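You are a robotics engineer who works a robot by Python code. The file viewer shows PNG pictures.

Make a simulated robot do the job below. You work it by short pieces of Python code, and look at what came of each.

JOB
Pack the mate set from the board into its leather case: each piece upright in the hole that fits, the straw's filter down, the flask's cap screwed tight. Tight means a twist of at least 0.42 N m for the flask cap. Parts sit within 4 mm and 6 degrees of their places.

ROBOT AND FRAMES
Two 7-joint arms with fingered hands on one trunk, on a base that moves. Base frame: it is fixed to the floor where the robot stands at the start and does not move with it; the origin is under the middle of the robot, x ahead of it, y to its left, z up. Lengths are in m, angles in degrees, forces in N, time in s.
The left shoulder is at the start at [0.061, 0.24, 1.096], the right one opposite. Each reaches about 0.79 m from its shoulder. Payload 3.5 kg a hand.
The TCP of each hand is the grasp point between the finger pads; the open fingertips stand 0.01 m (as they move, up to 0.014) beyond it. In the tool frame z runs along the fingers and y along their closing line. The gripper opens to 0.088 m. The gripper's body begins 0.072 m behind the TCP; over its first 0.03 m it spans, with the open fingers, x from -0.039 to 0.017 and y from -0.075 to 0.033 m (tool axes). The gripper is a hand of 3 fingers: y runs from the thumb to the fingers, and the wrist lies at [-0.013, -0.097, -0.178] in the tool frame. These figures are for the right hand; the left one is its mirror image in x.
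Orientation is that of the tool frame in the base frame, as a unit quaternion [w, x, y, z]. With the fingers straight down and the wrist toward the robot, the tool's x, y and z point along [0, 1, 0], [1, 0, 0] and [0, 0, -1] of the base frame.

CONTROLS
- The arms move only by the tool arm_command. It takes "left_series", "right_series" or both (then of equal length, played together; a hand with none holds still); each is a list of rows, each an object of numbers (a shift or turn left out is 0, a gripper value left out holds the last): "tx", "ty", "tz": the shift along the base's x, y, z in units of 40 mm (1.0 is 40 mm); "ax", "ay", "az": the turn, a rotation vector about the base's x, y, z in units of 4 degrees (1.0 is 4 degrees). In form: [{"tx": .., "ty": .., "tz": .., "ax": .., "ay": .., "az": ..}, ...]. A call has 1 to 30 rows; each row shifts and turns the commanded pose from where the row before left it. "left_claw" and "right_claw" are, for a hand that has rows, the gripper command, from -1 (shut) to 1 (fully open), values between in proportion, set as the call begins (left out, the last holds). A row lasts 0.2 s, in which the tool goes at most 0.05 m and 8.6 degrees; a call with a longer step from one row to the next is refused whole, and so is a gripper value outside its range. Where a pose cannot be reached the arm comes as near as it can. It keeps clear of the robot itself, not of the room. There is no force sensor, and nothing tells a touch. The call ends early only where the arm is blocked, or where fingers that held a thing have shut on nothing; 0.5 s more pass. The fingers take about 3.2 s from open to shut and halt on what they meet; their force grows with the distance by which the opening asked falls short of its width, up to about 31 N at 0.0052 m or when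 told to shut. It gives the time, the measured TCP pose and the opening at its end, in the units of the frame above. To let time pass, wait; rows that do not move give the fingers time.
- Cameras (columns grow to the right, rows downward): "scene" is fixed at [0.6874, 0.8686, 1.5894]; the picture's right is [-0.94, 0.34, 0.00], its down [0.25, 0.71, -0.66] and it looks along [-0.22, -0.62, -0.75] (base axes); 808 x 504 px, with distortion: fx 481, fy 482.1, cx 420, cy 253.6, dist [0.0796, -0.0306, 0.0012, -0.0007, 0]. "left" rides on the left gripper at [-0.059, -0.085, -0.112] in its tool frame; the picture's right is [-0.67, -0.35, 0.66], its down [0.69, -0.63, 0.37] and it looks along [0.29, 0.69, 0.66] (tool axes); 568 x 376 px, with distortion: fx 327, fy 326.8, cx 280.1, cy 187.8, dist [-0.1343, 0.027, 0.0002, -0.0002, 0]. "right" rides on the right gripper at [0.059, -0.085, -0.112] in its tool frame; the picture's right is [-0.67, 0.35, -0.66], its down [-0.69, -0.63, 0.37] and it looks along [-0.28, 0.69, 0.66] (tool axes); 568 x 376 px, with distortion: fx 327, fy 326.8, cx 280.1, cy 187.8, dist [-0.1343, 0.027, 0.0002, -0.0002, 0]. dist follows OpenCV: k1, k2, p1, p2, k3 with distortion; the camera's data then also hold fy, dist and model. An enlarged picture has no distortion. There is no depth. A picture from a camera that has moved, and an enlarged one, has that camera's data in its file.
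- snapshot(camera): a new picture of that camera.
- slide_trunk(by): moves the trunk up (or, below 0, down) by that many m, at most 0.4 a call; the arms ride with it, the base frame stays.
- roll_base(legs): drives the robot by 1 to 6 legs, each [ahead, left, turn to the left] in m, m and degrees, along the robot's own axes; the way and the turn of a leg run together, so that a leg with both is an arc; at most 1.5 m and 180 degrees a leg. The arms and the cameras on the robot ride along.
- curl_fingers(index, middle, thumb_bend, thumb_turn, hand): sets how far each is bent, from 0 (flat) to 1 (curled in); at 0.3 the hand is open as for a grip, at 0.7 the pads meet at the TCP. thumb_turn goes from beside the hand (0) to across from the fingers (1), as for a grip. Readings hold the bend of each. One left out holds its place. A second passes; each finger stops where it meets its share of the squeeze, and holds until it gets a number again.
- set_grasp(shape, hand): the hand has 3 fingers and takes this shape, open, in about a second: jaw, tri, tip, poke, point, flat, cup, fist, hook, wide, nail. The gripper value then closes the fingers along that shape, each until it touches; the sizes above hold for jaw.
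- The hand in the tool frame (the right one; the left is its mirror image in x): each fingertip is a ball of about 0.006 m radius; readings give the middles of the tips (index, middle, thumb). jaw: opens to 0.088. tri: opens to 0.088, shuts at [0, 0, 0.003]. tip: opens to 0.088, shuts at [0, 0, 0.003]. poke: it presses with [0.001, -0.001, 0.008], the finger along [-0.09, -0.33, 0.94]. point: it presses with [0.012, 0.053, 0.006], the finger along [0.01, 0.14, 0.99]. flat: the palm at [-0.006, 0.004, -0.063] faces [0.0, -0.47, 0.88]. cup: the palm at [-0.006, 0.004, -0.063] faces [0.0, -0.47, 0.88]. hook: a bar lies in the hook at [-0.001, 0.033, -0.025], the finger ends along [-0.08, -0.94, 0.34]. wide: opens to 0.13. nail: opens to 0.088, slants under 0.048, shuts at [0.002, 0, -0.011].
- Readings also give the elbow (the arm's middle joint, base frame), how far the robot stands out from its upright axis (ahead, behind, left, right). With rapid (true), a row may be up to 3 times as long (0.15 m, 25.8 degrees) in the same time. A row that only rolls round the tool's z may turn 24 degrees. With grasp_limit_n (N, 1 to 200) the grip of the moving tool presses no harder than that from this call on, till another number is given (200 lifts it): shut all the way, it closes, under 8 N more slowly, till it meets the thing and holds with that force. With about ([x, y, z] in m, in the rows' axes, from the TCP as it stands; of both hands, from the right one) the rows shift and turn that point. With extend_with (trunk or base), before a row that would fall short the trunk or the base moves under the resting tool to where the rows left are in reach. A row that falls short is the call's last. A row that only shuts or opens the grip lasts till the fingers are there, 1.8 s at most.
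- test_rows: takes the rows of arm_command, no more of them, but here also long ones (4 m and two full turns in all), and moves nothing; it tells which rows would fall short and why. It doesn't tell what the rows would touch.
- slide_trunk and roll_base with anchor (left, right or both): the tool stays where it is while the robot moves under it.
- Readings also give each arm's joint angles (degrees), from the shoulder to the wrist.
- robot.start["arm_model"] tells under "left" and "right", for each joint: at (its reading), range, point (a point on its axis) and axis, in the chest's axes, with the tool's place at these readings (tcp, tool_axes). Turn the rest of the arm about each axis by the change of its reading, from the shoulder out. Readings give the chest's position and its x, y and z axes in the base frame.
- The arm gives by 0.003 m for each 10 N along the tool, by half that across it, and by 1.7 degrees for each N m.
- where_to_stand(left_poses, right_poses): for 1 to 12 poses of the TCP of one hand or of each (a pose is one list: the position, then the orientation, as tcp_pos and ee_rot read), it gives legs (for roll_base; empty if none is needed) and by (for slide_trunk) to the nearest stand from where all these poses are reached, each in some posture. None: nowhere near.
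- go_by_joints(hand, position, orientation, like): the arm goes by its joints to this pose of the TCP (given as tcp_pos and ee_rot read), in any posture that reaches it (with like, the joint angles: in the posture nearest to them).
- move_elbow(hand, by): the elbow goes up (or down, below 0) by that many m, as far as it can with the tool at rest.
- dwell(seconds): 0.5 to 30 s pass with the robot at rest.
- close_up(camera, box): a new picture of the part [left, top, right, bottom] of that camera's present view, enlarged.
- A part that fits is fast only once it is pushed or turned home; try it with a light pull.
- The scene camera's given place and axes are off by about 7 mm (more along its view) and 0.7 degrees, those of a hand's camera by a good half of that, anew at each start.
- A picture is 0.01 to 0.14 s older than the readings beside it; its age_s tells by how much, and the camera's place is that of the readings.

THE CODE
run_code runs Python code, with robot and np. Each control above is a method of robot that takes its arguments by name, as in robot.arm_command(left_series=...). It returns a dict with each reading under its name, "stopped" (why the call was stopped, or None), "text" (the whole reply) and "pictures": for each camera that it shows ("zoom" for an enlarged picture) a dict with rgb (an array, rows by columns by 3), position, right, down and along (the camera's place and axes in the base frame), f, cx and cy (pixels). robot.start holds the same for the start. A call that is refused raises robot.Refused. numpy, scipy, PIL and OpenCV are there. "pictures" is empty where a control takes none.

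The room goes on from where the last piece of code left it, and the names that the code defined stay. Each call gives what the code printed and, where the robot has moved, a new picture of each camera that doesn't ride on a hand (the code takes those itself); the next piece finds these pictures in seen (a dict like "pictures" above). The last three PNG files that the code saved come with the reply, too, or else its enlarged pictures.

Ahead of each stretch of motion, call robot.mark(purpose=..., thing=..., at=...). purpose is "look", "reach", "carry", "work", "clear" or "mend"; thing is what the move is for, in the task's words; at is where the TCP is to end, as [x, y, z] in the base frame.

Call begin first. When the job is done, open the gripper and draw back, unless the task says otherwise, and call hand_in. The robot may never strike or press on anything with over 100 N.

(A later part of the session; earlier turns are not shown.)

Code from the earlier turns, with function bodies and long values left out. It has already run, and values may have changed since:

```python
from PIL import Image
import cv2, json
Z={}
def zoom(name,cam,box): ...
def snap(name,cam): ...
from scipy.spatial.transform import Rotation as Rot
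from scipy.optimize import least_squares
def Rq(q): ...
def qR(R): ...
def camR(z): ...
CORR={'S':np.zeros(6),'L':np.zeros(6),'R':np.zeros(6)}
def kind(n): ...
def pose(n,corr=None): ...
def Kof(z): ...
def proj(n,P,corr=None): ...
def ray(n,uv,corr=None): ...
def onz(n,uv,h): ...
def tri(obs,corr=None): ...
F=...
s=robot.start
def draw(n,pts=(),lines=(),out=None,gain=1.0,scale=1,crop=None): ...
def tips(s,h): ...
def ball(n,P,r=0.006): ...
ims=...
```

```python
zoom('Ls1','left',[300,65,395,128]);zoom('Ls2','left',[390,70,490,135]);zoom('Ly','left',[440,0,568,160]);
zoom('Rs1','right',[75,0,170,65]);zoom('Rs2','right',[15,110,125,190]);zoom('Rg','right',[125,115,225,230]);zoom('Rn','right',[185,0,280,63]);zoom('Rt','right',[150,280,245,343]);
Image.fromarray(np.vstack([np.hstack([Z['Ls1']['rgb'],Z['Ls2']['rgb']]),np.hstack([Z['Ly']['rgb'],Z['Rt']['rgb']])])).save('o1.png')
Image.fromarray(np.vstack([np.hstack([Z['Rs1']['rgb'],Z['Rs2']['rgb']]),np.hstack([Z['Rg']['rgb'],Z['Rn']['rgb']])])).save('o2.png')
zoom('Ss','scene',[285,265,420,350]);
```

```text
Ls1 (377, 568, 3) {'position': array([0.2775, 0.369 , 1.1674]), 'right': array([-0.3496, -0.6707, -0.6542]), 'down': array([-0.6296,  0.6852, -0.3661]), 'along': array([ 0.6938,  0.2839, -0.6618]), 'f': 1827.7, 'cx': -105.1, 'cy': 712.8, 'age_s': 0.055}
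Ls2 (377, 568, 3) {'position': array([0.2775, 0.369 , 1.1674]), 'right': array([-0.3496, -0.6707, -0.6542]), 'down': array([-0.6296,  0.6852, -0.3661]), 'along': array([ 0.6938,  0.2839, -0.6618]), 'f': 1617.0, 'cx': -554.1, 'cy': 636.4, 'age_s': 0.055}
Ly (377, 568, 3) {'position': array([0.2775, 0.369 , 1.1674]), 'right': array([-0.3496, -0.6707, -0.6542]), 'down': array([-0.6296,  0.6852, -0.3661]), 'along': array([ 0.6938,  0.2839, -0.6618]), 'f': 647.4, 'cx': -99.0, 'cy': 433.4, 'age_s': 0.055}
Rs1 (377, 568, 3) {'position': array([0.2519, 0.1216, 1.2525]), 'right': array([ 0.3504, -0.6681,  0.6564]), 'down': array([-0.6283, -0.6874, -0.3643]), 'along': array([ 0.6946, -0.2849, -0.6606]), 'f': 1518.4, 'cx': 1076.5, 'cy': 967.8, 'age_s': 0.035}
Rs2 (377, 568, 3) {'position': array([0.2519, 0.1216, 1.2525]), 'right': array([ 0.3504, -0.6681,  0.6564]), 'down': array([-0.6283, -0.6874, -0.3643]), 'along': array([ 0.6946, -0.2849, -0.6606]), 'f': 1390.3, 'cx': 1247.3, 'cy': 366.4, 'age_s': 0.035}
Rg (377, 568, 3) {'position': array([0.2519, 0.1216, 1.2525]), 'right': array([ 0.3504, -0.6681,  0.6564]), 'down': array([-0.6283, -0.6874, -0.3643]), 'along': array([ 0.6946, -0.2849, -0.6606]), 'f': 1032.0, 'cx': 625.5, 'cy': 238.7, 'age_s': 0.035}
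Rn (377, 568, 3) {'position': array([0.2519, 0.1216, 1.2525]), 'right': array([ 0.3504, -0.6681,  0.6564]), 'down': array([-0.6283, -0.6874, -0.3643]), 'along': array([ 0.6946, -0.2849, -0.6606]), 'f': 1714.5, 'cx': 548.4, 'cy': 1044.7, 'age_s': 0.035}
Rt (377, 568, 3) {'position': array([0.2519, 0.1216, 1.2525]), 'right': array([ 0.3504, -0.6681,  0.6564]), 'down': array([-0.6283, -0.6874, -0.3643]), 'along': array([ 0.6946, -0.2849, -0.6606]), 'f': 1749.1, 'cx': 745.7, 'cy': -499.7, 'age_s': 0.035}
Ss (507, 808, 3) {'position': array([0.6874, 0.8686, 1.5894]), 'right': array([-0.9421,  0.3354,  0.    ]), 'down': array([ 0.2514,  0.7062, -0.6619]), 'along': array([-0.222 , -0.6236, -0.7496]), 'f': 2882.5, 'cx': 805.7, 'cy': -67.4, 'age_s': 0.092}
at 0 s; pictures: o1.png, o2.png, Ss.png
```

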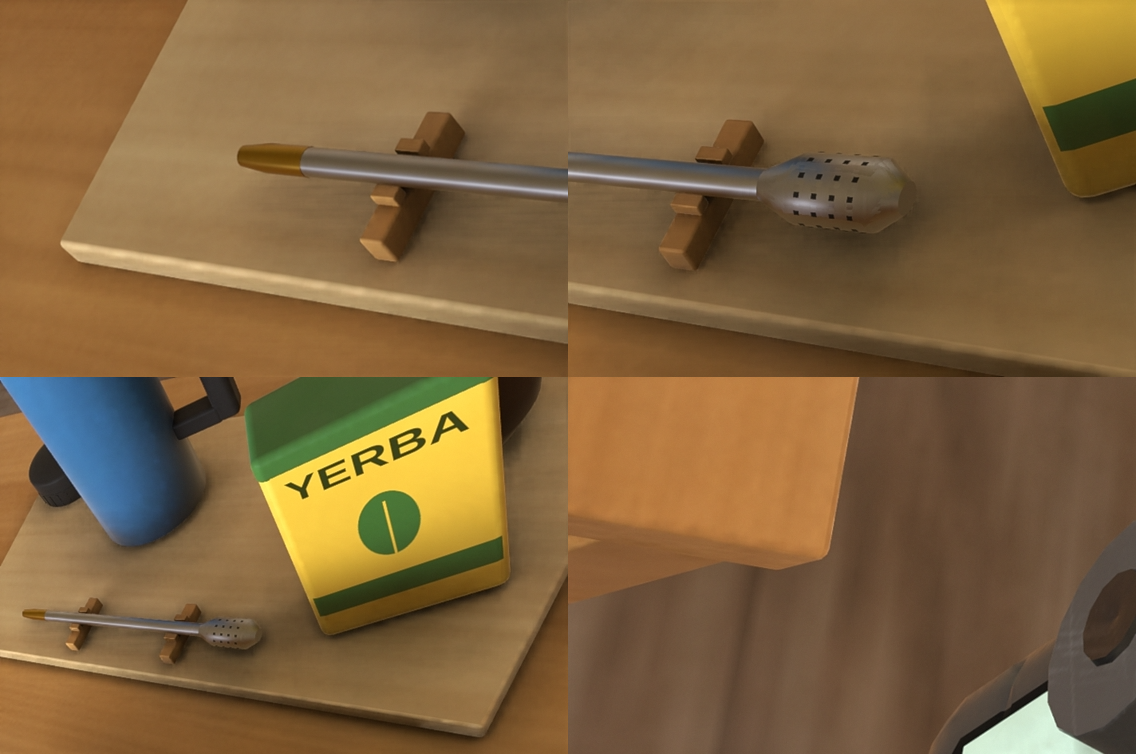

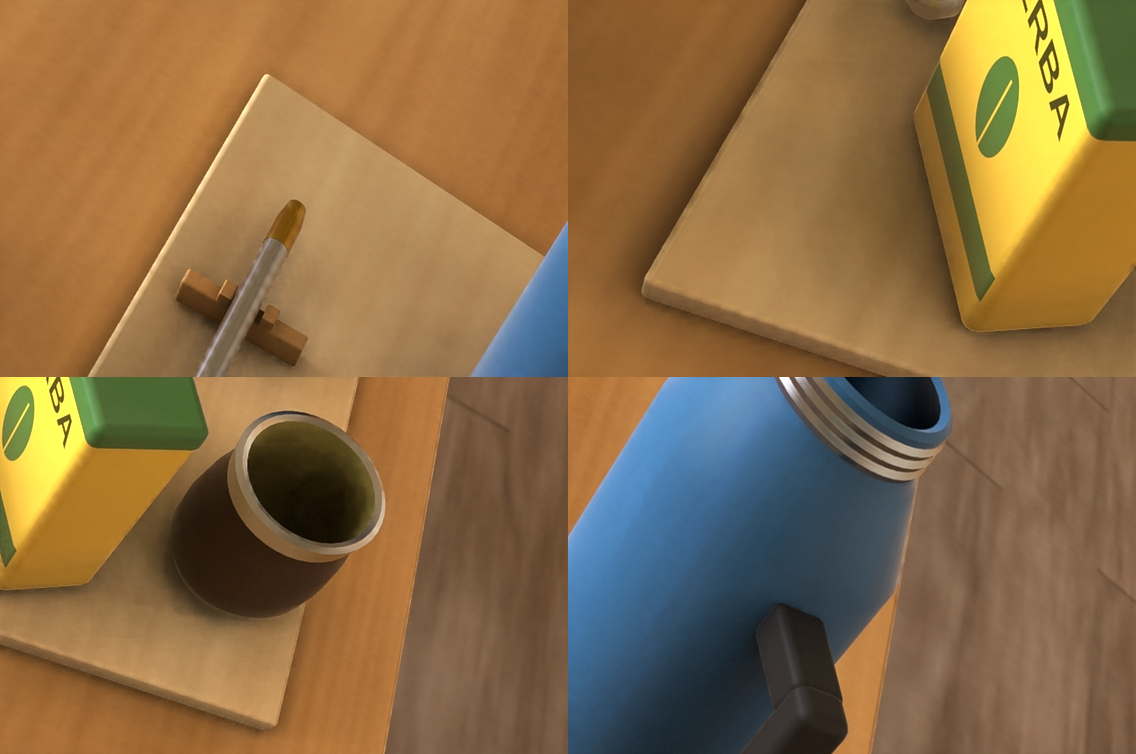

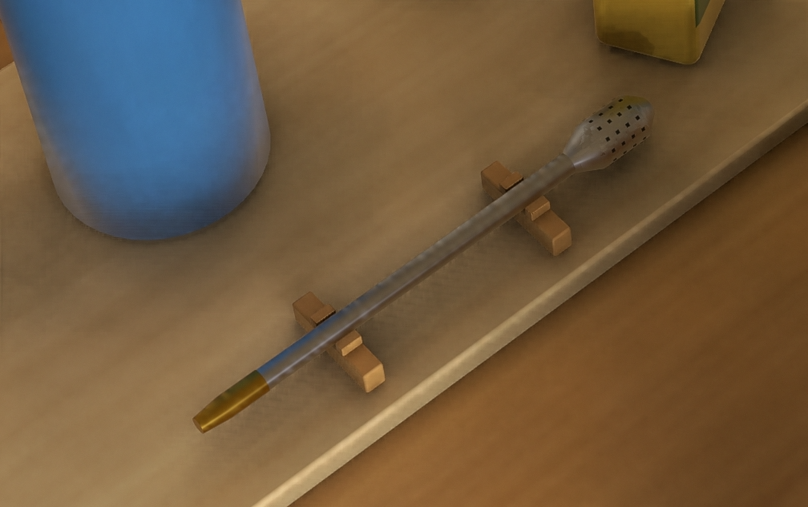

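```python
F.update({'b1':[('Sb1',(693,408)),('Rs2',(77,279)),('Ly',(483,350))],'b2':[('Sb2',(149,484)),('Rs1',(267,73)),('Ls1',(60,242))],
'tip':[('Ss',(198.5,425)),('Rs1',(297,205)),('Ls1',(239,155))],
'joint':[('Ss',(569,164)),('Ls2',(194,183))],
'r1a':[('Ss',(363,378)),('Rs1',(190,268)),('Ls1',(360,239))],
'r1b':[('Ss',(309,291)),('Rs1',(301,351)),('Ls1',(450,112))],
'r2b':[('Ss',(496,160)),('Ls2',(184,121))],
'logo':[('Sb1',(508.5,269.5)),('Ly',(389.5,145.5)),('Rs2',(429.5,106.5))],
'gourd':[('Sb1',(278.5,125)),('Rg',(310,106))],'neck':[('Sb3',(421,74)),('Rb',(411,22))],
'tab':[('board',(559,1.5)),('Rt',(258,181))]})
FIX=[('ShL',(182,447),tips(s,'left')[1],.0012),('ShL',(490,336),tips(s,'left')[2],.0012),('ShR',(233,431),tips(s,'right')[0],.0012),('ShR',(514,372),tips(s,'right')[2],.0012),
('Lf',(233.3,51.3),tips(s,'left')[0],.001),('Lf',(208.3,78.3),tips(s,'left')[1],.001),('Lf',(364,338),tips(s,'left')[2],.002),
('Rf',(329,61.3),tips(s,'right')[0],.001),('Rf',(351.3,86.8),tips(s,'right')[1],.001),('Rf',(216.3,330),tips(s,'right')[2],.002)]
LEVEL=[['A','B','C','D','s1','s2'],['b1','b2'],['r1a','r1b','r2b']]
def BA(verbose=True):
    global PT
    keys=list(F); x0=np.r_[CORR['S'],CORR['L'],CORR['R'],np.concatenate([tri(F[k])[0] for k in keys])]
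    def res(x):
        c={'S':x[:6],'L':x[6:12],'R':x[12:18]};P=dict(zip(keys,x[18:].reshape(-1,3)))
        r=[x[:3]/[.005,.005,.008],x[3:6]/np.radians(.6),x[6:9]/.003,x[9:12]/np.radians(.35),x[12:15]/.003,x[15:18]/np.radians(.35)]
        for k in keys:
            for n,uv in F[k]:
                dist=np.linalg.norm(P[k]-Z[n]['position']); r.append((proj(n,P[k],c)[0]-uv)/Z[n]['f']*dist/.0006)
        for n,uv,Q,sg in FIX:
            dist=np.linalg.norm(Q-Z[n]['position']); r.append((proj(n,Q,c)[0]-uv)/Z[n]['f']*dist/sg)
        for g in LEVEL:
            zz=np.array([P[k][2] for k in g]); r.append((zz-zz.mean())/.0004)
        return np.concatenate(r)
    o=least_squares(res,x0,loss='soft_l1',f_scale=2,x_scale=0.001); x=o.x
    CORR.update({'S':x[:6],'L':x[6:12],'R':x[12:18]}); PT=dict(zip(keys,x[18:].reshape(-1,3)))
    sd=np.sqrt(np.diag(np.linalg.inv(o.jac.T@o.jac)))[18:].reshape(-1,3)
    if verbose:
        print('cost',o.cost)
        for k in CORR: print(k,CORR[k][:3]*1000,np.degrees(CORR[k][3:]))
        for i,k in enumerate(keys): print(k,PT[k],tri(F[k])[1].round(1),(sd[i]*1000).round(1))
        for n,uv,Q,sg in FIX: print(n,((proj(n,Q)[0]-uv)/Z[n]['f']*np.linalg.norm(Q-Z[n]['position'])*1000).round(1))
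BA()
```

```text
cost 17.254699910087204
S [  0.3848  -0.2297 -10.4441] [ 0.0996 -0.4628 -0.7504]
L [-0.4352  0.9767  9.3146] [-0.3689 -0.2127  0.0548]
R [-2.8134  0.5133  0.0794] [0.4919 0.1138 0.3986]
A [0.3604 0.3851 0.8808] [0. 0.] [0.9 0.9 1.2]
B [0.3396 0.4221 0.8807] [0.1 0.1] [0.9 0.9 1.2]
C [0.4115 0.4617 0.8806] [0. 0.] [1.  1.  1.1]
D [0.4319 0.4247 0.8807] [0.1 0.1] [1.  0.9 1.1]
s1 [0.427  0.4892 0.8807] [0. 0.] [1.  1.  1.1]
s2 [0.4168 0.5067 0.8807] [0. 0.] [1.  1.1 1.1]
b1 [0.4249 0.2503 0.7911] [0.2 0.2 0.3] [1.  1.2 1.8]
b2 [0.7688 0.4052 0.7909] [0.6 0.3 0.6] [2.1 1.5 1.9]
tip [0.7128 0.349  0.8068] [0.2 0.4 0.5] [1.8 1.3 1.8]
gourd [0.56   0.1288 0.8812] [0.7 0.7] [1.3 1.2 1.5]
neck [0.7041 0.2276 1.0241] [0.1 0.1] [1.4 1.3 1.2]
tab [ 0.4235 -0.0487  0.779 ] [0.4 0.4] [1.3 2.1 2.7]
joint [0.5732 0.2866 0.8071] [0.2 0.2] [1.4 1.2 1.8]
r1a [0.6588 0.3449 0.8014] [0.1 0.1 0.1] [1.6 1.3 1.7]
r1b [0.668  0.306  0.8013] [0.3 0.4 0.2] [1.6 1.3 1.7]
r2b [0.5957 0.2735 0.8015] [0.3 0.3] [1.4 1.3 1.7]
logo [0.4935 0.2194 0.8664] [0.3 0.1 0.3] [1.1 1.  1.4]
ShL [-0.  -0.5]
ShL [0.5 0.7]
ShR [-0.5 -0.3]
ShR [-0.7 -0.4]
Lf [0.1 0.8]
Lf [ 0.1 -0.3]
Lf [-1.4 -0.1]
Rf [-0.6  1. ]
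Rf [-0.2 -0.4]
Rf [ 0.4 -1.8]
at 0 s; pictures: none, as the robot has not moved
```

```python
ZT=0.8807;ZB=0.791
def circ(c,r,z,n=72):
    t=np.linspace(0,2*np.pi,n); return np.c_[c[0]+r*np.cos(t),c[1]+r*np.sin(t),np.full(n,z)]
def fitc(n,uvs,h):
    P=np.array([onz(n,u,h) for u in uvs])[:,:2]
    o=least_squares(lambda x:np.linalg.norm(P-x[:2],axis=1)-x[2],np.r_[P.mean(0),.03]); return o.x,(o.fun*1000).round(1)
print('flask outer',*fitc('Sc2',[(217,245),(345,122),(502,260),(360,381),(258,155),(264,343),(460,344)],ZT))
print('flask inner',*fitc('Sc2',[(224,250),(345,134),(493,262),(360,378),(262,166)],ZT-.003))
print('gourd outer',*fitc('Sc1',[(341,315),(455,224),(605,350),(497,443),(378,247),(565,265),(400,412)],ZT))
print('gourd inner',*fitc('Sc1',[(346,320),(460,235),(598,350),(495,441)],ZT-.003))
print('straw outer',*fitc('Sc2',[(601,178),(640,142),(686,182),(647,217)],ZT))
print('straw inner',*fitc('Sc2',[(606,181),(639,152),(677,185),(644,214)],ZT-.003))
A,B,C,D=[PT[k] for k in 'ABCD']; print('rect',(A+B+C+D)/4,np.linalg.norm(A-B),np.linalg.norm(C-D),np.linalg.norm(A-D),np.linalg.norm(B-C),np.degrees(np.arctan2(*((D+C-A-B)[[1,0]]))))
print('slot',[onz('Sc2',u,ZT) for u in[(495,52),(550,92),(414,137),(469,180)]])
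print('gourd rim',*fitc('Sb1',[(190,128),(280,65),(367,120),(278,186)],.880),*fitc('Rg',[(236,75),(285,34),(385,125),(335,178)],.880))
print('gourd inner',*fitc('Sb1',[(203,128),(280,74),(354,122),(278,178)],.880))
print('neck',*fitc('Sb3',[(368,78),(421,38),(474,70),(421,112)],1.024))
print('neck in',*fitc('Sb3',[(376,77),(421,43),(464,70),(421,103)],1.024))
draw('Sc2',out='o1',gain=2.5);draw('Sc1',out='o2',gain=2.5);zoom('Scap','scene',[200,265,335,345]);draw('Scap',out='o3',gain=1.8);
```

```text
flask outer [0.4913 0.5361 0.0409] [-0.2  0.2  0.3  0.3 -0.2  0.3 -0.7]
flask inner [0.4911 0.5362 0.0388] [-0.   0.1 -0.1  0.  -0.1]
gourd outer [0.3425 0.4881 0.0409] [ 0.4 -0.2 -0.3  0.2 -0.2  0.4 -0.3]
gourd inner [0.3426 0.4881 0.0388] [ 0.3 -0.3  0.3 -0.3]
straw outer [0.4036 0.5425 0.0124] [ 0. -0.  0. -0.]
straw inner [0.4035 0.542  0.0103] [ 0.1 -0.1  0.1 -0.1]
rect [0.3858 0.4234 0.8807] 0.04245859132041674 0.042251553764003386 0.08165315988519475 0.08208530408035304 28.87490642015008
slot [array([0.4269, 0.4888, 0.8807]), array([0.4171, 0.5069, 0.8807]), array([0.4619, 0.508 , 0.8807]), array([0.4523, 0.5264, 0.8807])]
gourd rim [0.56   0.1263 0.0353] [ 0.2 -0.2  0.2 -0.2] [0.5622 0.1284 0.0356] [-0.1  0.1 -0.1  0.1]
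gourd inner [0.5601 0.1267 0.0302] [ 0. -0.  0. -0.]
neck [0.704  0.2278 0.0245] [-0.5  0.5 -0.5  0.5]
neck in [0.7042 0.2266 0.0201] [-0.2  0.2 -0.2  0.2]
Scap (507, 808, 3) {'position': array([0.6874, 0.8686, 1.5894]), 'right': array([-0.9421,  0.3354,  0.    ]), 'down': array([ 0.2514,  0.7062, -0.6619]), 'along': array([-0.222 , -0.6236, -0.7496]), 'f': 2942.9, 'cx': 1324.6, 'cy': -58.0, 'age_s': 0.092}
at 0 s; pictures: o2.png, Scap.png, o3.png
```

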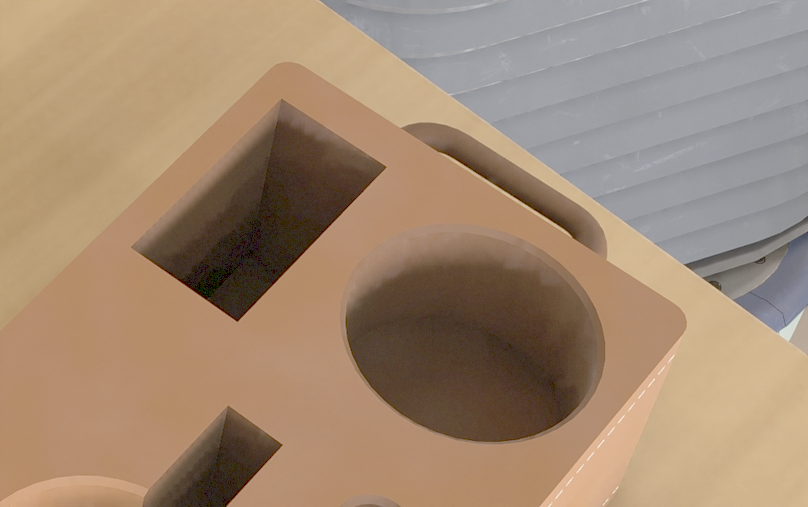

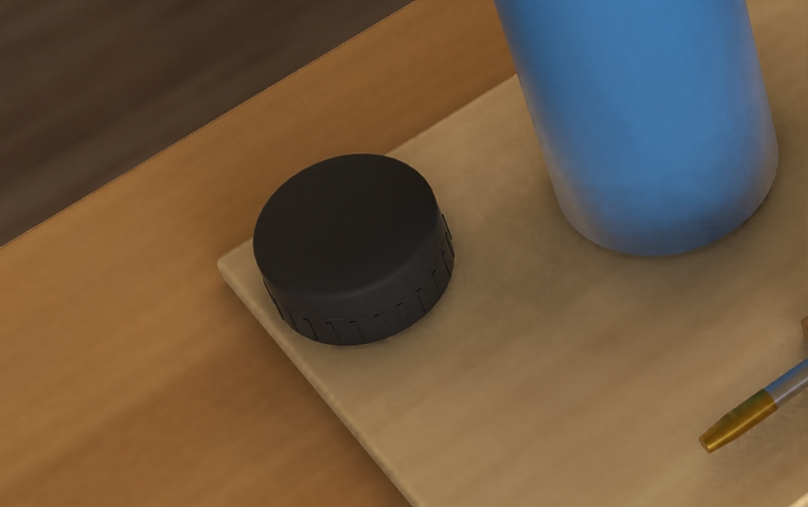

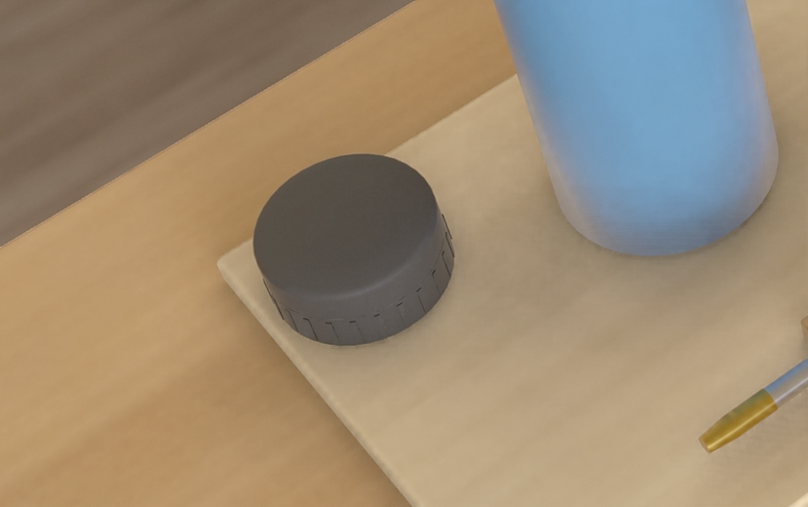

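```python
print('cap bottom',*fitc('Scap',[(283,319),(310,339),(345,345),(390,337),(430,311),(451,275)],ZB))
for h in(.814,.818,.822): print('cap top',h,*fitc('Scap',[(253,238),(270,197),(305,168),(355,153),(400,161),(430,187)],h))
print('flask bottom',*fitc('Scap',[(575,229),(610,249),(660,256),(710,245),(750,219)],ZB+.002))
def axdist(n,uv,c):
    o,d=ray(n,uv); dh=d[:2]; t=(np.array(c[:2])-o[:2])@dh/(dh@dh); P=o+t*d
    return round(float(np.cross(dh/np.linalg.norm(dh),P[:2]-c[:2])),4),round(float(P[2]),4)
cf=np.array([.704,.2276])
for n,uv in[('Scap',(497,0)),('Scap',(545,160)),('Scap',(748,0)),('Scap',(773,130)),('Sb3',(358,155)),('Sb3',(519,135)),('Rb2',(392,29)),('Rb2',(256,250)),('Rb2',(509,138)),('Lb',(55,0)),('Lb',(148,135)),('Lb',(198,0)),('Lb',(238,80)),('Sb3',(368,85)),('Sb3',(477,85))]: print(n,uv,axdist(n,uv,cf))
cg=np.array([.5604,.1284])
for n,uv in[('Sb1',(190,128)),('Sb1',(367,120)),('Sb1',(198,170)),('Sb1',(196,200)),('Sb1',(200,245)),('Rg',(172,150)),('Rg',(190,110)),('Rg',(215,85)),('Rg',(335,195))]: print('g',n,uv,axdist(n,uv,cg))
# tin top corners
T={'nY':[('Sb1',(539,79)),('Rb1',(283,168))],'ny':[('Sb1',(441,60)),('Rb1',(363,165))],'fy':[('Sb1',(368,197)),('Rb1',(329,45))],'fY':[('Sb1',(469,217)),('Rb1',(255,33)),('Ly',(245,31))]}
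for k,v in T.items(): print(k,*tri(v))
print('handle top',tri([('Sb3',(526,53)),('Rb2',(474,200))]),'bottom',tri([('Sb3',(563,232)),('Rb2',(359,340)),('Ly',(235,42))]))
HF=np.array([.4912,.5362]);HG=np.array([.3426,.4881]);HS=np.array([.4036,.5423]);HT=np.array([.3858,.4234]);AC=28.9
draw('Sc2',lines=[circ(HF,.0388,ZT-d) for d in(.07,.08,.09)],out='o1',gain=2.5)
draw('Sc1',lines=[circ(HG,.0388,ZT-d) for d in(.04,.05)]+[np.array([D,A,B])-[0,0,d] for d in(.07,.09)],out='o2',gain=3);
```

```text
cap bottom [0.8078 0.236  0.0293] [ 0.1 -0.  -0.3  0.1  0.2 -0.2]
cap top 0.814 [0.8083 0.2327 0.0291] [ 0.  -0.1  0.   0.2 -0.3  0.1]
cap top 0.818 [0.8077 0.236  0.0289] [ 0.  -0.1  0.   0.2 -0.3  0.1]
cap top 0.822 [0.8071 0.2393 0.0288] [ 0.  -0.1  0.   0.2 -0.3  0.1]
flask bottom [0.7036 0.225  0.0389] [ 0.1 -0.2 -0.   0.2 -0.1]
Scap (497, 0) (0.0369, 0.8993)
Scap (545, 160) (0.0379, 0.8179)
Scap (748, 0) (-0.0382, 0.8695)
Scap (773, 130) (-0.0369, 0.8013)
Sb3 (358, 155) (0.0375, 0.9859)
Sb3 (519, 135) (-0.037, 0.9737)
Rb2 (392, 29) (0.0371, 0.9813)
Rb2 (256, 250) (0.0362, 0.795)
Rb2 (509, 138) (-0.0393, 0.9815)
Lb (55, 0) (0.0367, 0.9503)
Lb (148, 135) (0.0368, 0.8082)
Lb (198, 0) (-0.0377, 0.8789)
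Lb (238, 80) (-0.0382, 0.7996)
Sb3 (368, 85) (0.0239, 1.0255)
Sb3 (477, 85) (-0.0232, 1.0102)
g Sb1 (190, 128) (0.035, 0.8866)
g Sb1 (367, 120) (-0.0354, 0.8808)
g Sb1 (198, 170) (0.0343, 0.863)
g Sb1 (196, 200) (0.037, 0.8464)
g Sb1 (200, 245) (0.0382, 0.82)
g Rg (172, 150) (0.0325, 0.7879)
g Rg (190, 110) (0.0378, 0.8244)
g Rg (215, 85) (0.0364, 0.8507)
g Rg (335, 195) (-0.0356, 0.8496)
nY [0.4677 0.1864 0.9289] [1.6991 1.6991]
ny [0.5014 0.1642 0.9304] [0.0433 0.0433]
fy [0.5479 0.2267 0.9309] [0.0987 0.0987]
fY [0.5174 0.2478 0.9416] [ 7.6801  7.6564 12.9852]
handle top (array([0.6529, 0.1746, 0.9757]), array([0.0349, 0.0349])) bottom (array([0.6544, 0.1756, 0.8397]), array([1.9643, 2.929 , 4.0474]))
at 0 s; pictures: o1.png, o2.png
```

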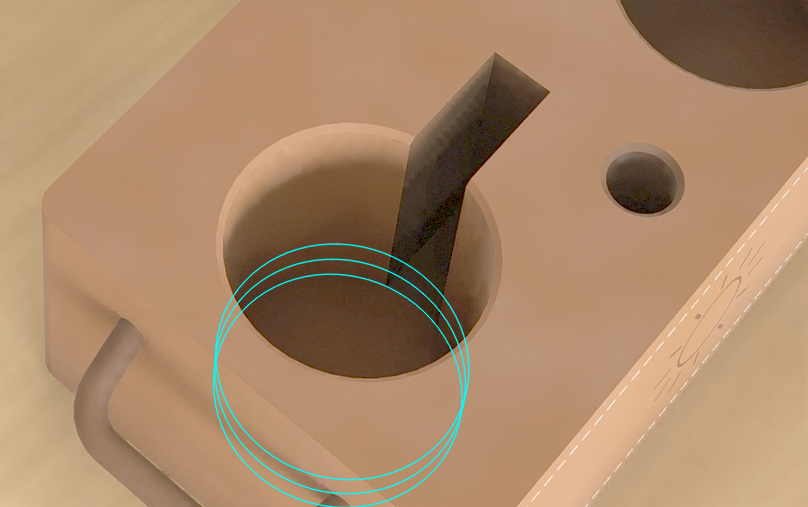

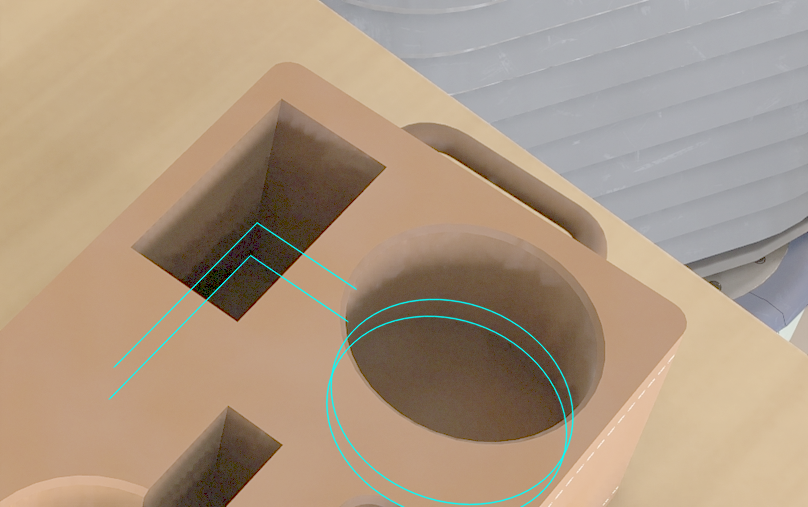

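```python
def rz(a): return Rot.from_euler('z',a,degrees=True).as_matrix()
def rx(a): return Rot.from_euler('x',a,degrees=True).as_matrix()
def ry(a): return Rot.from_euler('y',a,degrees=True).as_matrix()
def rrect(L,W,r,n=8):
    P=[]
    for (sx,sy,a0) in((1,1,0),(-1,1,90),(-1,-1,180),(1,-1,270)):
        t=np.radians(a0+np.linspace(0,90,n)); P+=list(np.c_[sx*(L/2-r)+r*np.cos(t),sy*(W/2-r)+r*np.sin(t),0*t])
    return np.array(P+[P[0]])
def boxl(c,a,L,W,z0,z1,r=.003):
    Q=rrect(L,W,r)@rz(a).T+[c[0],c[1],0]; lo=Q+[0,0,z0];hi=Q+[0,0,z1]
    return [lo,hi]+[np.array([lo[i],hi[i]]) for i in(4,12,20,28)]
def hulld(n,P,uvs):
    h=cv2.convexHull(proj(n,P).astype(np.float32))[:,0,:].astype(float)
    from scipy.spatial import ConvexHull
    e=ConvexHull(proj(n,P)).equations
    return (np.c_[np.array(uvs,float),np.ones(len(uvs))]@e.T).max(1)/Z[n]['f']*np.linalg.norm(P.mean(0)-Z[n]['position'])*1000
def tinpts(L,W,H,r=.004,e=.002):
    return np.vstack([rrect(L-2*e,W-2*e,r-e),rrect(L,W,r)+[0,0,e],rrect(L,W,r)+[0,0,H-e],rrect(L-2*e,W-2*e,r-e)+[0,0,H]])
SIL={'Sb1':[(405,128),(422,95),(385,164),(470,67),(515,77),(537,200),(538,310),(510,390),(440,450),(387,400),(377,280)],
'Rb1':[(295,39),(345,103),(320,219),(255,263),(210,205),(225,99)],
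'Ly':[(290,180),(315,238),(370,246),(470,219),(506,140),(500,50)]}
def f(x): return np.concatenate([hulld(n,tinpts(x[3],x[4],x[5])@rz(x[2]).T+[x[0],x[1],x[6]],u) for n,u in SIL.items()])
o=least_squares(f,[.508,.206,54,.079,.039,.14,.791],x_scale=[.001,.001,1,.001,.001,.001,.001]); print(o.x,o.fun.round(1)); TIN=o.x
hd=np.degrees(np.arctan2(.175-.2276,.6535-.704));print(hd)
def handle(c,a,z0=.791,w=.017):
    return boxl(np.array(c[:2])+rz(a)[:2,0]*.068,a,.014,w,z0+.047,z0+.187,.002)
L=boxl(TIN[:2],TIN[2],TIN[3],TIN[4],TIN[6],TIN[6]+TIN[5])+handle(cf,hd)+[circ(cf,.0373,.793),circ(cf,.0373,.981),circ(cf,.024,1.024),circ(cg,.0353,.882),circ(cg,.0373,.83)]
zoom('Sh','scene',[265,190,400,275]);zoom('Rh','right',[150,15,270,115])
draw('Sh',lines=L,out='o1',gain=2);draw('Rh',lines=L,out='o2',gain=2,scale=2);draw('Ly',lines=L,out='o3',gain=2,scale=2);
```

```text
[ 0.5096  0.2078 53.467   0.0794  0.0398  0.139   0.7927] [-0.3 -0.1  0.1  0.4  0.4  0.1 -0.  -0.  -0.6 -0.7 -0.7 -0.4 -0.2  1.9  0.1 -1.4  0.5  0.6  0.1 -0.3  1.3 -0.3 -0.8]
-133.83312801595815
Sh (507, 808, 3) {'position': array([0.6874, 0.8686, 1.5894]), 'right': array([-0.9421,  0.3354,  0.    ]), 'down': array([ 0.2514,  0.7062, -0.6619]), 'along': array([-0.222 , -0.6236, -0.7496]), 'f': 2877.1, 'cx': 923.2, 'cy': 378.8, 'age_s': 0.092}
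Rh (377, 568, 3) {'position': array([0.2519, 0.1216, 1.2525]), 'right': array([ 0.3504, -0.6681,  0.6564]), 'down': array([-0.6283, -0.6874, -0.3643]), 'along': array([ 0.6946, -0.2849, -0.6606]), 'f': 1113.2, 'cx': 536.6, 'cy': 626.1, 'age_s': 0.035}
at 0 s; pictures: o1.png, o2.png, o3.png
```

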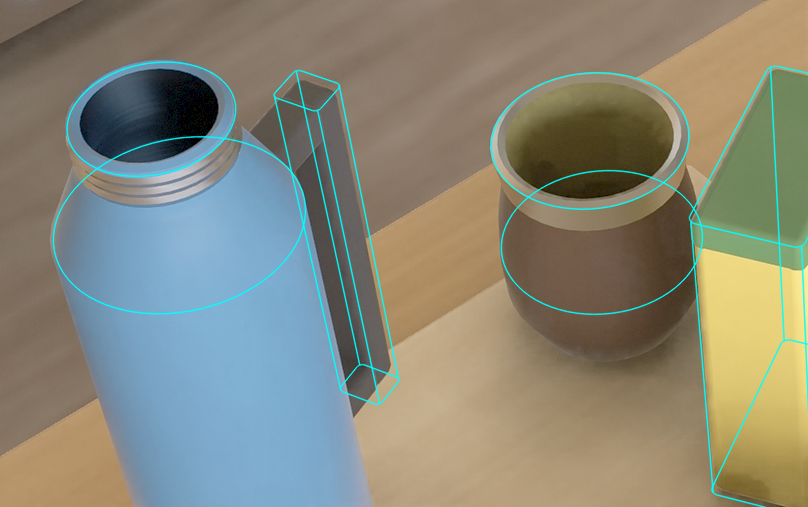

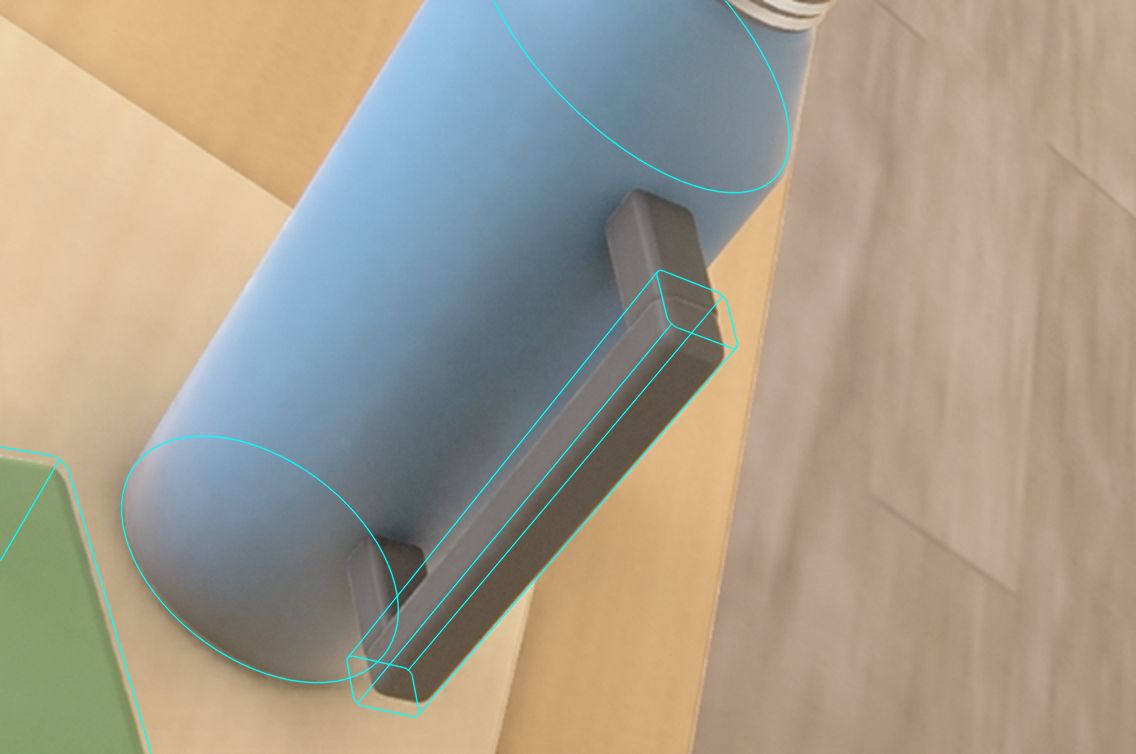

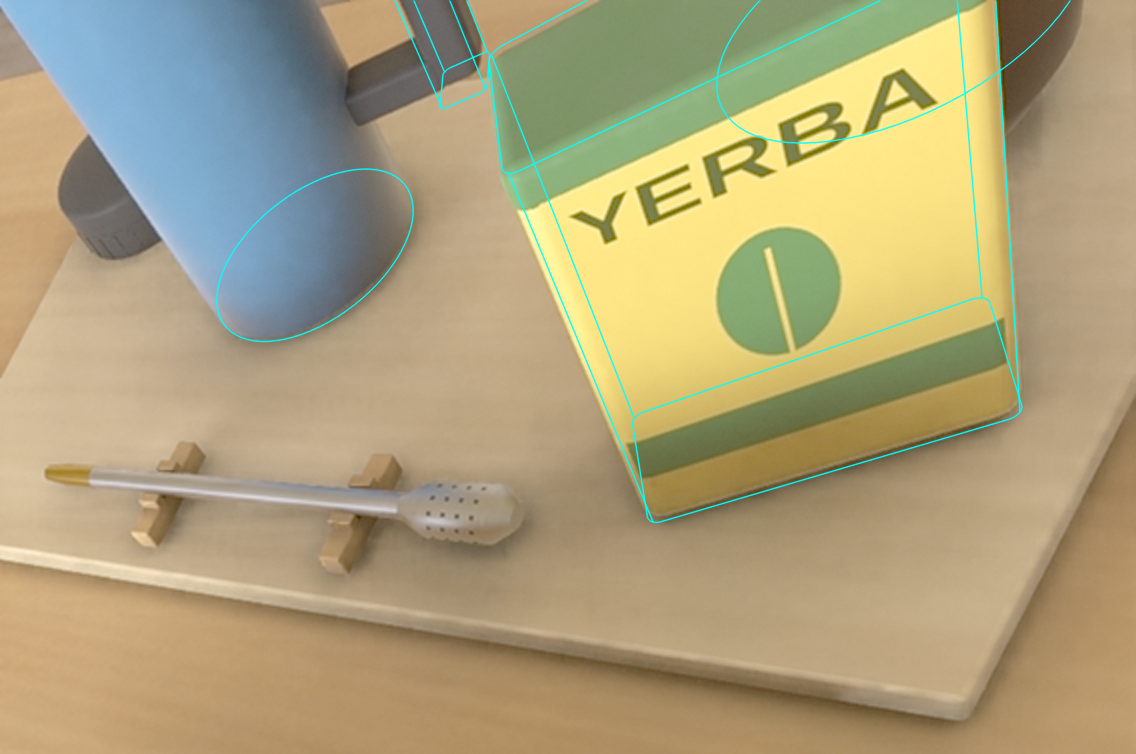

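```python
def down(yaw):  # tool z down, tool y (thumb->fingers) along heading yaw
    return rz(yaw)@np.array([[0,1,0],[1,0,0],[0,0,-1.]]).T
def P7(p,R): return [float(v) for v in p]+qR(R)
t1=PT['tab'];t2=onz('St',(575,320),.779);print(t1,t2,np.degrees(np.arctan2(*(t2-t1)[[1,0]])))
print('case corners',[onz(n,u,ZT) for n,u in[('Sc1',(287,54)),('Sc1',(696,320)),('Sc3',(505,318)),('Sc2',(35,202))]])
cc=np.array([.8077,.236])
def wts(L=None,Rr=None):
    kw={}
    if L: kw['left_poses']=L
    if Rr: kw['right_poses']=Rr
    r=robot.where_to_stand(**kw); return r['text']
for yaw in(-60,-30,0,30): print('cap',yaw,wts([P7([*cc,.806],down(yaw))]))
for yaw in(-66,114): print('straw',yaw,wts([P7([.685,.337,.806],down(yaw))]))
for yaw in(-44,0): print('flask',yaw,wts([P7([*cf,1.012],down(yaw)),P7([*cf,1.06],down(yaw))]))
zoom('Srob','scene',[400,60,720,350]);zoom('Rlow','right',[0,230,260,376]);
```

```text
[ 0.4235 -0.0487  0.779 ] [0.148  0.5669 0.779 ] 114.10536561026493
case corners [array([0.3503, 0.3676, 0.8807]), array([0.2745, 0.5073, 0.8807]), array([0.4994, 0.6314, 0.8807]), array([0.5751, 0.4926, 0.8807])]
cap -60 legs: [[0.45, -0.3, 0.0]]
by: -0.1
cap -30 legs: [[0.15, -0.15, 0.0], [0.0, 0.0, -30.0]]
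by: -0.1
cap 0 legs: [[0.075, -0.075, 0.0], [0.0, 0.0, -30.0]]
by: -0.1
cap 30 legs: [[0.075, -0.075, 0.0], [0.0, 0.0, -15.0]]
by: -0.1
straw -66 legs: [[0.0, 0.075, 0.0], [0.0, 0.0, -30.0]]
by: -0.1
straw 114 legs: [[0.075, -0.075, 0.0], [0.0, 0.0, -30.0]]
by: -0.1
flask -44 legs: [[0.075, -0.075, 0.0], [0.0, 0.0, -30.0]]
by: 0.0
flask 0 legs: [[0.0, 0.0, -30.0]]
by: 0.0
Srob (507, 808, 3) {'position': array([0.6874, 0.8686, 1.5894]), 'right': array([-0.9421,  0.3354,  0.    ]), 'down': array([ 0.2514,  0.7062, -0.6619]), 'along': array([-0.222 , -0.6236, -0.7496]), 'f': 849.3, 'cx': 163.0, 'cy': 337.4, 'age_s': 0.092}
Rlow (377, 568, 3) {'position': array([0.2519, 0.1216, 1.2525]), 'right': array([ 0.3504, -0.6681,  0.6564]), 'down': array([-0.6283, -0.6874, -0.3643]), 'along': array([ 0.6946, -0.2849, -0.6606]), 'f': 611.2, 'cx': 605.6, 'cy': -40.9, 'age_s': 0.035}
at 0 s; pictures: scene, Srob.png, Rlow.png
```

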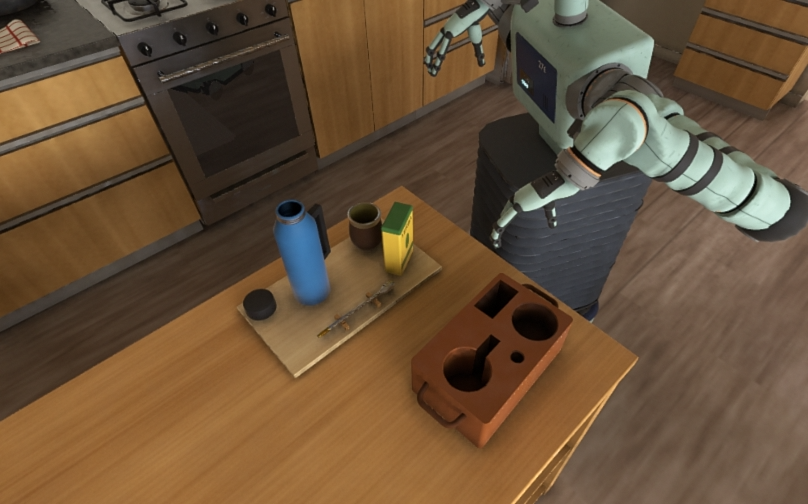

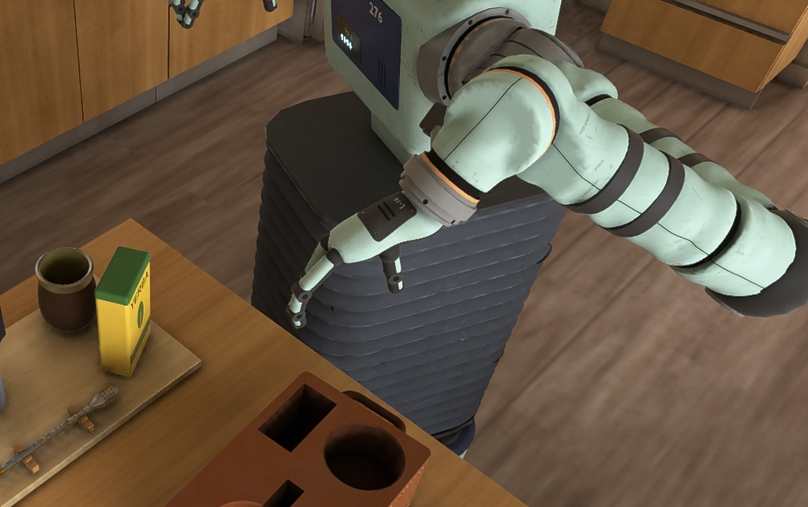

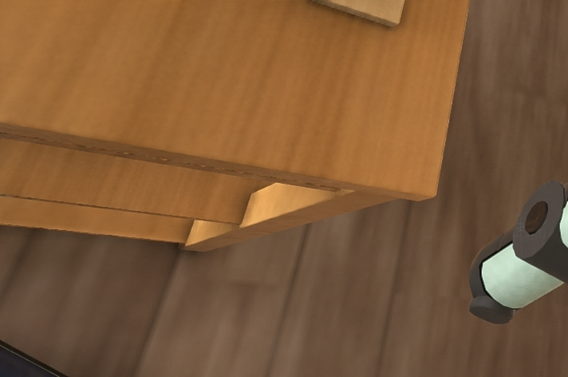

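```python
for h in(.8,.85,.9): print(h,[onz('Srob',u,h)[:2] for u in[(280,111),(352,92),(266,130),(272,155),(335,215),(555,197),(480,208)]])
for h in(.1,.2,.3,.4): print(h,[onz('Srob',u,h)[:2] for u in[(475,425),(470,445),(462,457),(251,305),(550,255)]],onz('Rlow',(0,343),h)[:2],onz('Rlow',(66,376),h)[:2])
AM=robot.start['arm_model']
def fk(h,q,full=False):
    m=AM[h]; R=np.eye(3);t=np.zeros(3);pts=[];axs=[]
    for i in range(7):
        p=np.array(m['point'][i]);a=np.array(m['axis'][i]);a=a/np.linalg.norm(a)
        pts.append(R@p+t);axs.append(R@a)
        th=np.radians(q[i]-m['at'][i]);K=np.array([[0,-a[2],a[1]],[a[2],0,-a[0]],[-a[1],a[0],0]]);Ri=np.eye(3)+np.sin(th)*K+(1-np.cos(th))*K@K
        t=t+R@(p-Ri@p);R=R@Ri
    P=R@np.array(m['tcp'])+t;Rt=R@np.array(m['tool_axes']).T
    return (P,Rt,np.array(pts),np.array(axs)) if full else (P,Rt)
def chest(s): return np.array(s['chest position']),np.array(s['chest axes']).T
cp,cR=chest(s)
for h in('left','right'):
    P,Rt,pts,axs=fk(h,s[h+'_joint angles'],True);print(cp+cR@P,'\n',cR@Rt,'\n',cp+pts@cR.T)
    print(np.linalg.norm(np.diff(pts,axis=0),axis=1),(pts-P)@Rt)
P,Rt,pts,axs=fk('left',[0]*7,True);print(P,Rt,pts,axs)
print(robot.test_rows(left_series=[{'tx':(.8077-.3628)/.04,'ty':(.236-.428)/.04,'tz':(.806-1.054)/.04}])['text'])
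```

```text
0.8 [array([ 0.1186, -0.2029]), array([-0.0196, -0.2158]), array([ 0.1616, -0.1611]), array([ 0.179 , -0.0973]), array([0.1503, 0.0626]), array([-0.1753,  0.1291]), array([-0.0565,  0.1156])]
0.85 [array([ 0.1544, -0.1353]), array([ 0.0249, -0.1474]), array([ 0.1947, -0.0961]), array([ 0.211 , -0.0363]), array([0.1841, 0.1136]), array([-0.1211,  0.1758]), array([-0.0098,  0.1632])]
0.9 [array([ 0.1902, -0.0677]), array([ 0.0693, -0.079 ]), array([ 0.2278, -0.0312]), array([0.243 , 0.0247]), array([0.2179, 0.1645]), array([-0.0669,  0.2226]), array([0.037 , 0.2108])]
0.1 [array([-0.2982,  0.0743]), array([-0.2595,  0.116 ]), array([-0.227,  0.137]), array([ 0.0223, -0.4118]), array([-0.7787, -0.3308])] [0.2259 0.0899] [0.2277 0.0041]
0.2 [array([-0.2323,  0.1278]), array([-0.1962,  0.1667]), array([-0.1658,  0.1863]), array([ 0.0668, -0.3258]), array([-0.6806, -0.2503])] [0.228  0.0928] [0.2297 0.0145]
0.3 [array([-0.1663,  0.1812]), array([-0.1328,  0.2174]), array([-0.1046,  0.2355]), array([ 0.1113, -0.2399]), array([-0.5826, -0.1698])] [0.2302 0.0957] [0.2317 0.0248]
0.4 [array([-0.1004,  0.2347]), array([-0.0694,  0.2681]), array([-0.0434,  0.2848]), array([ 0.1559, -0.154 ]), array([-0.4846, -0.0892])] [0.2323 0.0986] [0.2337 0.0352]
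[0.3613 0.4257 1.0568] 
 [[ 0.0012  1.     -0.0007]
 [ 1.     -0.0012  0.0008]
 [ 0.0008 -0.0007 -1.    ]] 
 [[0.0701 0.1732 1.0926]
 [0.0618 0.24   1.0963]
 [0.0452 0.3288 1.0938]
 [0.0308 0.5408 1.1029]
 [0.1125 0.5256 1.1508]
 [0.2646 0.4383 1.2347]
 [0.2977 0.4384 1.1908]]
[0.0674 0.0904 0.2127 0.0959 0.1945 0.055 ] [[-0.2529 -0.291  -0.0358]
 [-0.1861 -0.2994 -0.0395]
 [-0.0973 -0.316  -0.0369]
 [ 0.1147 -0.3308 -0.0458]
 [ 0.0996 -0.2491 -0.0937]
 [ 0.0126 -0.0969 -0.1779]
 [ 0.0127 -0.0638 -0.134 ]]
[0.3352 0.0605 1.1423] 
 [[-0.0016  1.      0.0001]
 [ 1.      0.0015  0.0002]
 [ 0.0003  0.0001 -1.    ]] 
 [[ 0.07   -0.1728  1.0926]
 [ 0.0884 -0.2296  1.124 ]
 [ 0.152  -0.2389  1.1874]
 [ 0.3004 -0.2322  1.3398]
 [ 0.2932 -0.1368  1.3473]
 [ 0.2384  0.0476  1.3202]
 [ 0.2714  0.0477  1.2762]]
[0.0674 0.0903 0.2128 0.096  0.1943 0.055 ] [[-0.2329 -0.2656  0.0496]
 [-0.2897 -0.2473  0.0181]
 [-0.2991 -0.1837 -0.0452]
 [-0.2926 -0.0352 -0.1976]
 [-0.1972 -0.0423 -0.2051]
 [-0.0127 -0.0969 -0.1779]
 [-0.0127 -0.0638 -0.1339]]
[ 0.0092  0.2272 -0.7862] [[-0.0004  0.8001 -0.6   ]
 [ 1.      0.0014  0.0012]
 [ 0.0017 -0.6    -0.8001]] [[ 0.0372  0.171   0.0011]
 [ 0.0371  0.2384  0.0012]
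 [ 0.0374  0.2386 -0.0891]
 [ 0.0668  0.239  -0.2998]
 [ 0.0381  0.2392 -0.3913]
 [ 0.0385  0.2395 -0.5858]
 [ 0.0386  0.2397 -0.6407]] [[ 0.001  -0.9548 -0.2972]
 [ 1.      0.0004  0.0022]
 [-0.0023 -0.0017  1.    ]
 [ 0.0003 -1.     -0.0018]
 [-0.0023 -0.0018  1.    ]
 [-0.0009 -0.8668  0.4986]
 [-0.0023 -0.0018  1.    ]]
left hand would fall short: row 1 (row 1: the arm is stretched; short by 0.045 m and 0.0 degrees; the last pose is in reach with the trunk moved by -0.15 m; with extend_with the robot looks for a place from which the rows are in reach)
left fingertips at the last pose, as now bent (base frame): [[0.856, 0.229, 0.806], [0.857, 0.243, 0.805], [0.757, 0.234, 0.807]]
at 0 s; pictures: scene
```

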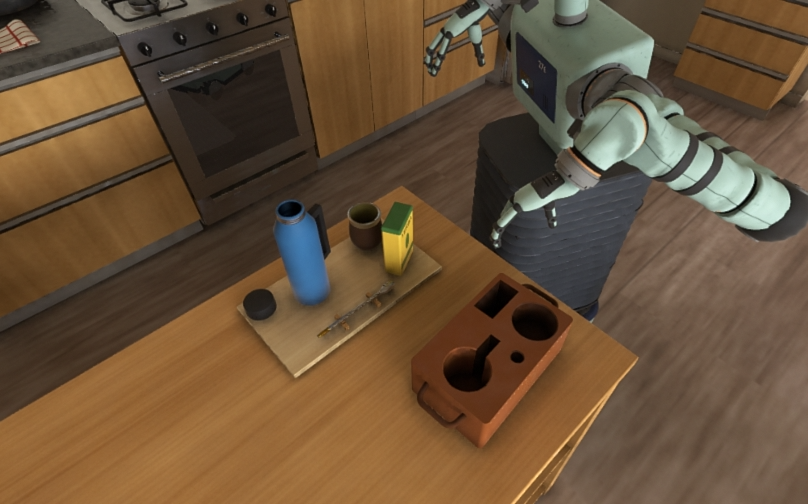

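```python
def row(p0,R0,p1,R1):
    d=(np.array(p1)-p0)/.04; a=np.degrees(Rot.from_matrix(R1@R0.T).as_rotvec())/4
    return dict(zip(('tx','ty','tz','ax','ay','az'),map(float,np.r_[d,a])))
ST=robot.start
def cur(h='left'): return np.array(ST[h+'_tcp_pos']),Rq(ST[h+'_ee_rot'])
def test(poses,stand=(0,0,0),h='left',full=False):
    p,R=cur(h);rows=[];M=rz(-stand[2])
    for q,Q in poses:
        q=M@(np.array(q)-[stand[0],stand[1],0]);Q=M@Q;rows.append(row(p,R,q,Q));p,R=q,Q
    r=robot.test_rows(**{h+'_series':rows}); return r if full else r['text'].split('\n')[0][:230]
sd=(PT['tip']-PT['joint']);sd[2]=0;sd/=np.linalg.norm(sd);SA=np.degrees(np.arctan2(sd[1],sd[0]));print(SA)
sg=PT['tip']-.032*sd
def horiz(h,sign=1,tilt=0): return rz(h)@ry(-90+tilt)@down(90*sign)
V=lambda c,z:np.array([c[0],c[1],z])
def seqs(sign=1):
  return {'flask':[(V(cf,1.06),down(46)),(V(cf,1.012),down(46)),(V(cf,1.09),down(46)),(V(HF,1.125),down(29)),(V(HF,1.012),down(29))],
 'straw':[(V(sg,.95),down(SA+90*sign)),(V(sg,.806),down(SA+90*sign)),(V(sg,.95),down(SA+90*sign)),(V(HS,1.07),horiz(15 if sign>0 else 60,sign)),(V(HS,.95),horiz(15 if sign>0 else 60,sign))],
 'tin':[(V(TIN,1.0),down(-36.5)),(V(TIN,.91),down(-36.5)),(V(TIN,1.02),down(-36.5)),(V(HT,1.02),down(-61)),(V(HT,.91),down(-61))],
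 'gourd':[(V(cg,.95),down(0)),(V(cg,.87),down(0)),(V(cg,1.03),down(0)),(V(HG,1.03),down(20)),(V(HG,.91),down(20))],
 'cap':[(V(cc,.9),down(5)),(V(cc,.806),down(5)),(V(cc,.9),down(5)),(V(HF,1.06),down(60)),(V(HF,1.02),down(60))]}
print(test(seqs()['gourd'],full=True))
for st,h in[((0,0,-25),'left'),((0.02,0.04,-15),'left'),((0.0,0.08,-20),'left'),((0.0015,.2417,24.1),'right')]:
    print(st,h)
    for k,v in seqs(1 if h=='left' else -1).items(): print('  ',k,test(v,st,h))
    print('   ccw',test([(V(HF,1.02),down(a)) for a in range(40,221,10)],st,h))
    print('   cw',test([(V(HF,1.02),down(a)) for a in range(40,-141,-10)],st,h))
```

```text
24.113538043398783
{'stopped': None, 'text': 'every row is in reach\nleft fingertips at the last pose, as now bent (base frame): [[0.39, 0.499, 0.91], [0.386, 0.512, 0.909], [0.295, 0.469, 0.911]]', 'every row is in reach': '', 'left fingertips at the last pose, as now bent (base frame)': [[0.39, 0.499, 0.91], [0.386, 0.512, 0.909], [0.295, 0.469, 0.911]], 'pictures': {}}
(0, 0, -25) left
   flask every row is in reach
   straw left hand would fall short: row 4, 5 (row 4: joint 3, 7 at its end (1 is at the shoulder); short by 0.355 m and 87.0 degrees; another posture of the arm reaches the last pose; with extend_with the robot looks for a place from whic
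   tin every row is in reach
   gourd every row is in reach
   cap every row is in reach
   ccw left hand would fall short: row 9, 10, 11, 12, 13, 14, 15, 16, 17, 18, 19 (row 9: joint 1, 7 at its end (1 is at the shoulder); short by 0.001 m and 11.0 degrees; another posture of the arm reaches the last pose; with extend_with 
   cw left hand would fall short: row 12, 13, 14, 15, 16, 17, 18, 19 (row 12: joint 5 at its end (1 is at the shoulder); short by 0.001 m and 5.0 degrees; another posture of the arm reaches the last pose; with extend_with the robot look
(0.02, 0.04, -15) left
   flask every row is in reach
   straw left hand would fall short: row 4, 5 (row 4: joint 3, 7 at its end (1 is at the shoulder); short by 0.358 m and 88.0 degrees; another posture of the arm reaches the last pose; with extend_with the robot looks for a place from whic
   tin every row is in reach
   gourd every row is in reach
   cap every row is in reach
   ccw left hand would fall short: row 8, 9, 10, 11, 12, 13, 14, 15, 16, 17, 18, 19 (row 8: joint 1, 7 at its end (1 is at the shoulder); short by 0.002 m and 11.0 degrees; another posture of the arm reaches the last pose; with extend_wi
   cw left hand would fall short: row 13, 14, 15, 16, 17, 18, 19 (row 13: joint 5 at its end (1 is at the shoulder); short by 0.001 m and 10.0 degrees; another posture of the arm reaches the last pose; with extend_with the robot looks f
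(0.0, 0.08, -20) left
   flask every row is in reach
   straw left hand would fall short: row 4, 5 (row 4: joint 3, 7 at its end (1 is at the shoulder); short by 0.369 m and 90.0 degrees; another posture of the arm reaches the last pose; with extend_with the robot looks for a place from whic
   tin every row is in reach
   gourd left hand would fall short: row 4, 5 (row 4: joint 4 at its end (1 is at the shoulder); short by 0.176 m and 9.0 degrees; the last pose is in reach with the trunk moved by 0.05 m; with extend_with the robot looks for a place from 
   cap every row is in reach
   ccw left hand would fall short: row 7, 8, 9, 10, 11, 12, 13, 14, 15, 16, 17, 18, 19 (row 7: joint 1, 7 at its end (1 is at the shoulder); short by 0.003 m and 7.0 degrees; another posture of the arm reaches the last pose; with extend_
   cw left hand would fall short: row 13, 14, 15, 16, 17, 18, 19 (row 13: joint 5 at its end (1 is at the shoulder); short by 0.002 m and 6.0 degrees; another posture of the arm reaches the last pose; with extend_with the robot looks fo
(0.0015, 0.2417, 24.1) right
   flask right hand would fall short: row 1, 2, 3, 4 (row 1: joint 7 at its end (1 is at the shoulder); short by 0.061 m and 4.0 degrees; another posture of the arm reaches the last pose; with extend_with the robot looks for a place from w
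   straw right hand would fall short: row 4, 5 (row 4: the arm would meet the robot's body; short by 0.031 m and 8.0 degrees; another posture of the arm reaches the last pose; with extend_with the robot looks for a place from which the row
   tin every row is in reach
   gourd every row is in reach
   cap every row is in reach
   ccw right hand would fall short: row 5, 6, 7, 8, 9, 10, 11, 12, 13, 14, 15, 16, 17, 18, 19 (row 5: joint 7 at its end (1 is at the shoulder); short by 0.001 m and 6.0 degrees; no clear posture reaches the last pose from here; it does 
   cw right hand would fall short: row 10, 11, 12, 13, 14, 15, 16, 17, 18, 19 (row 10: the arm would meet the robot's body; short by 0.001 m and 13.0 degrees; no clear posture reaches the last pose from here; it does with the base 0.2 m
at 0 s; pictures: scene
```

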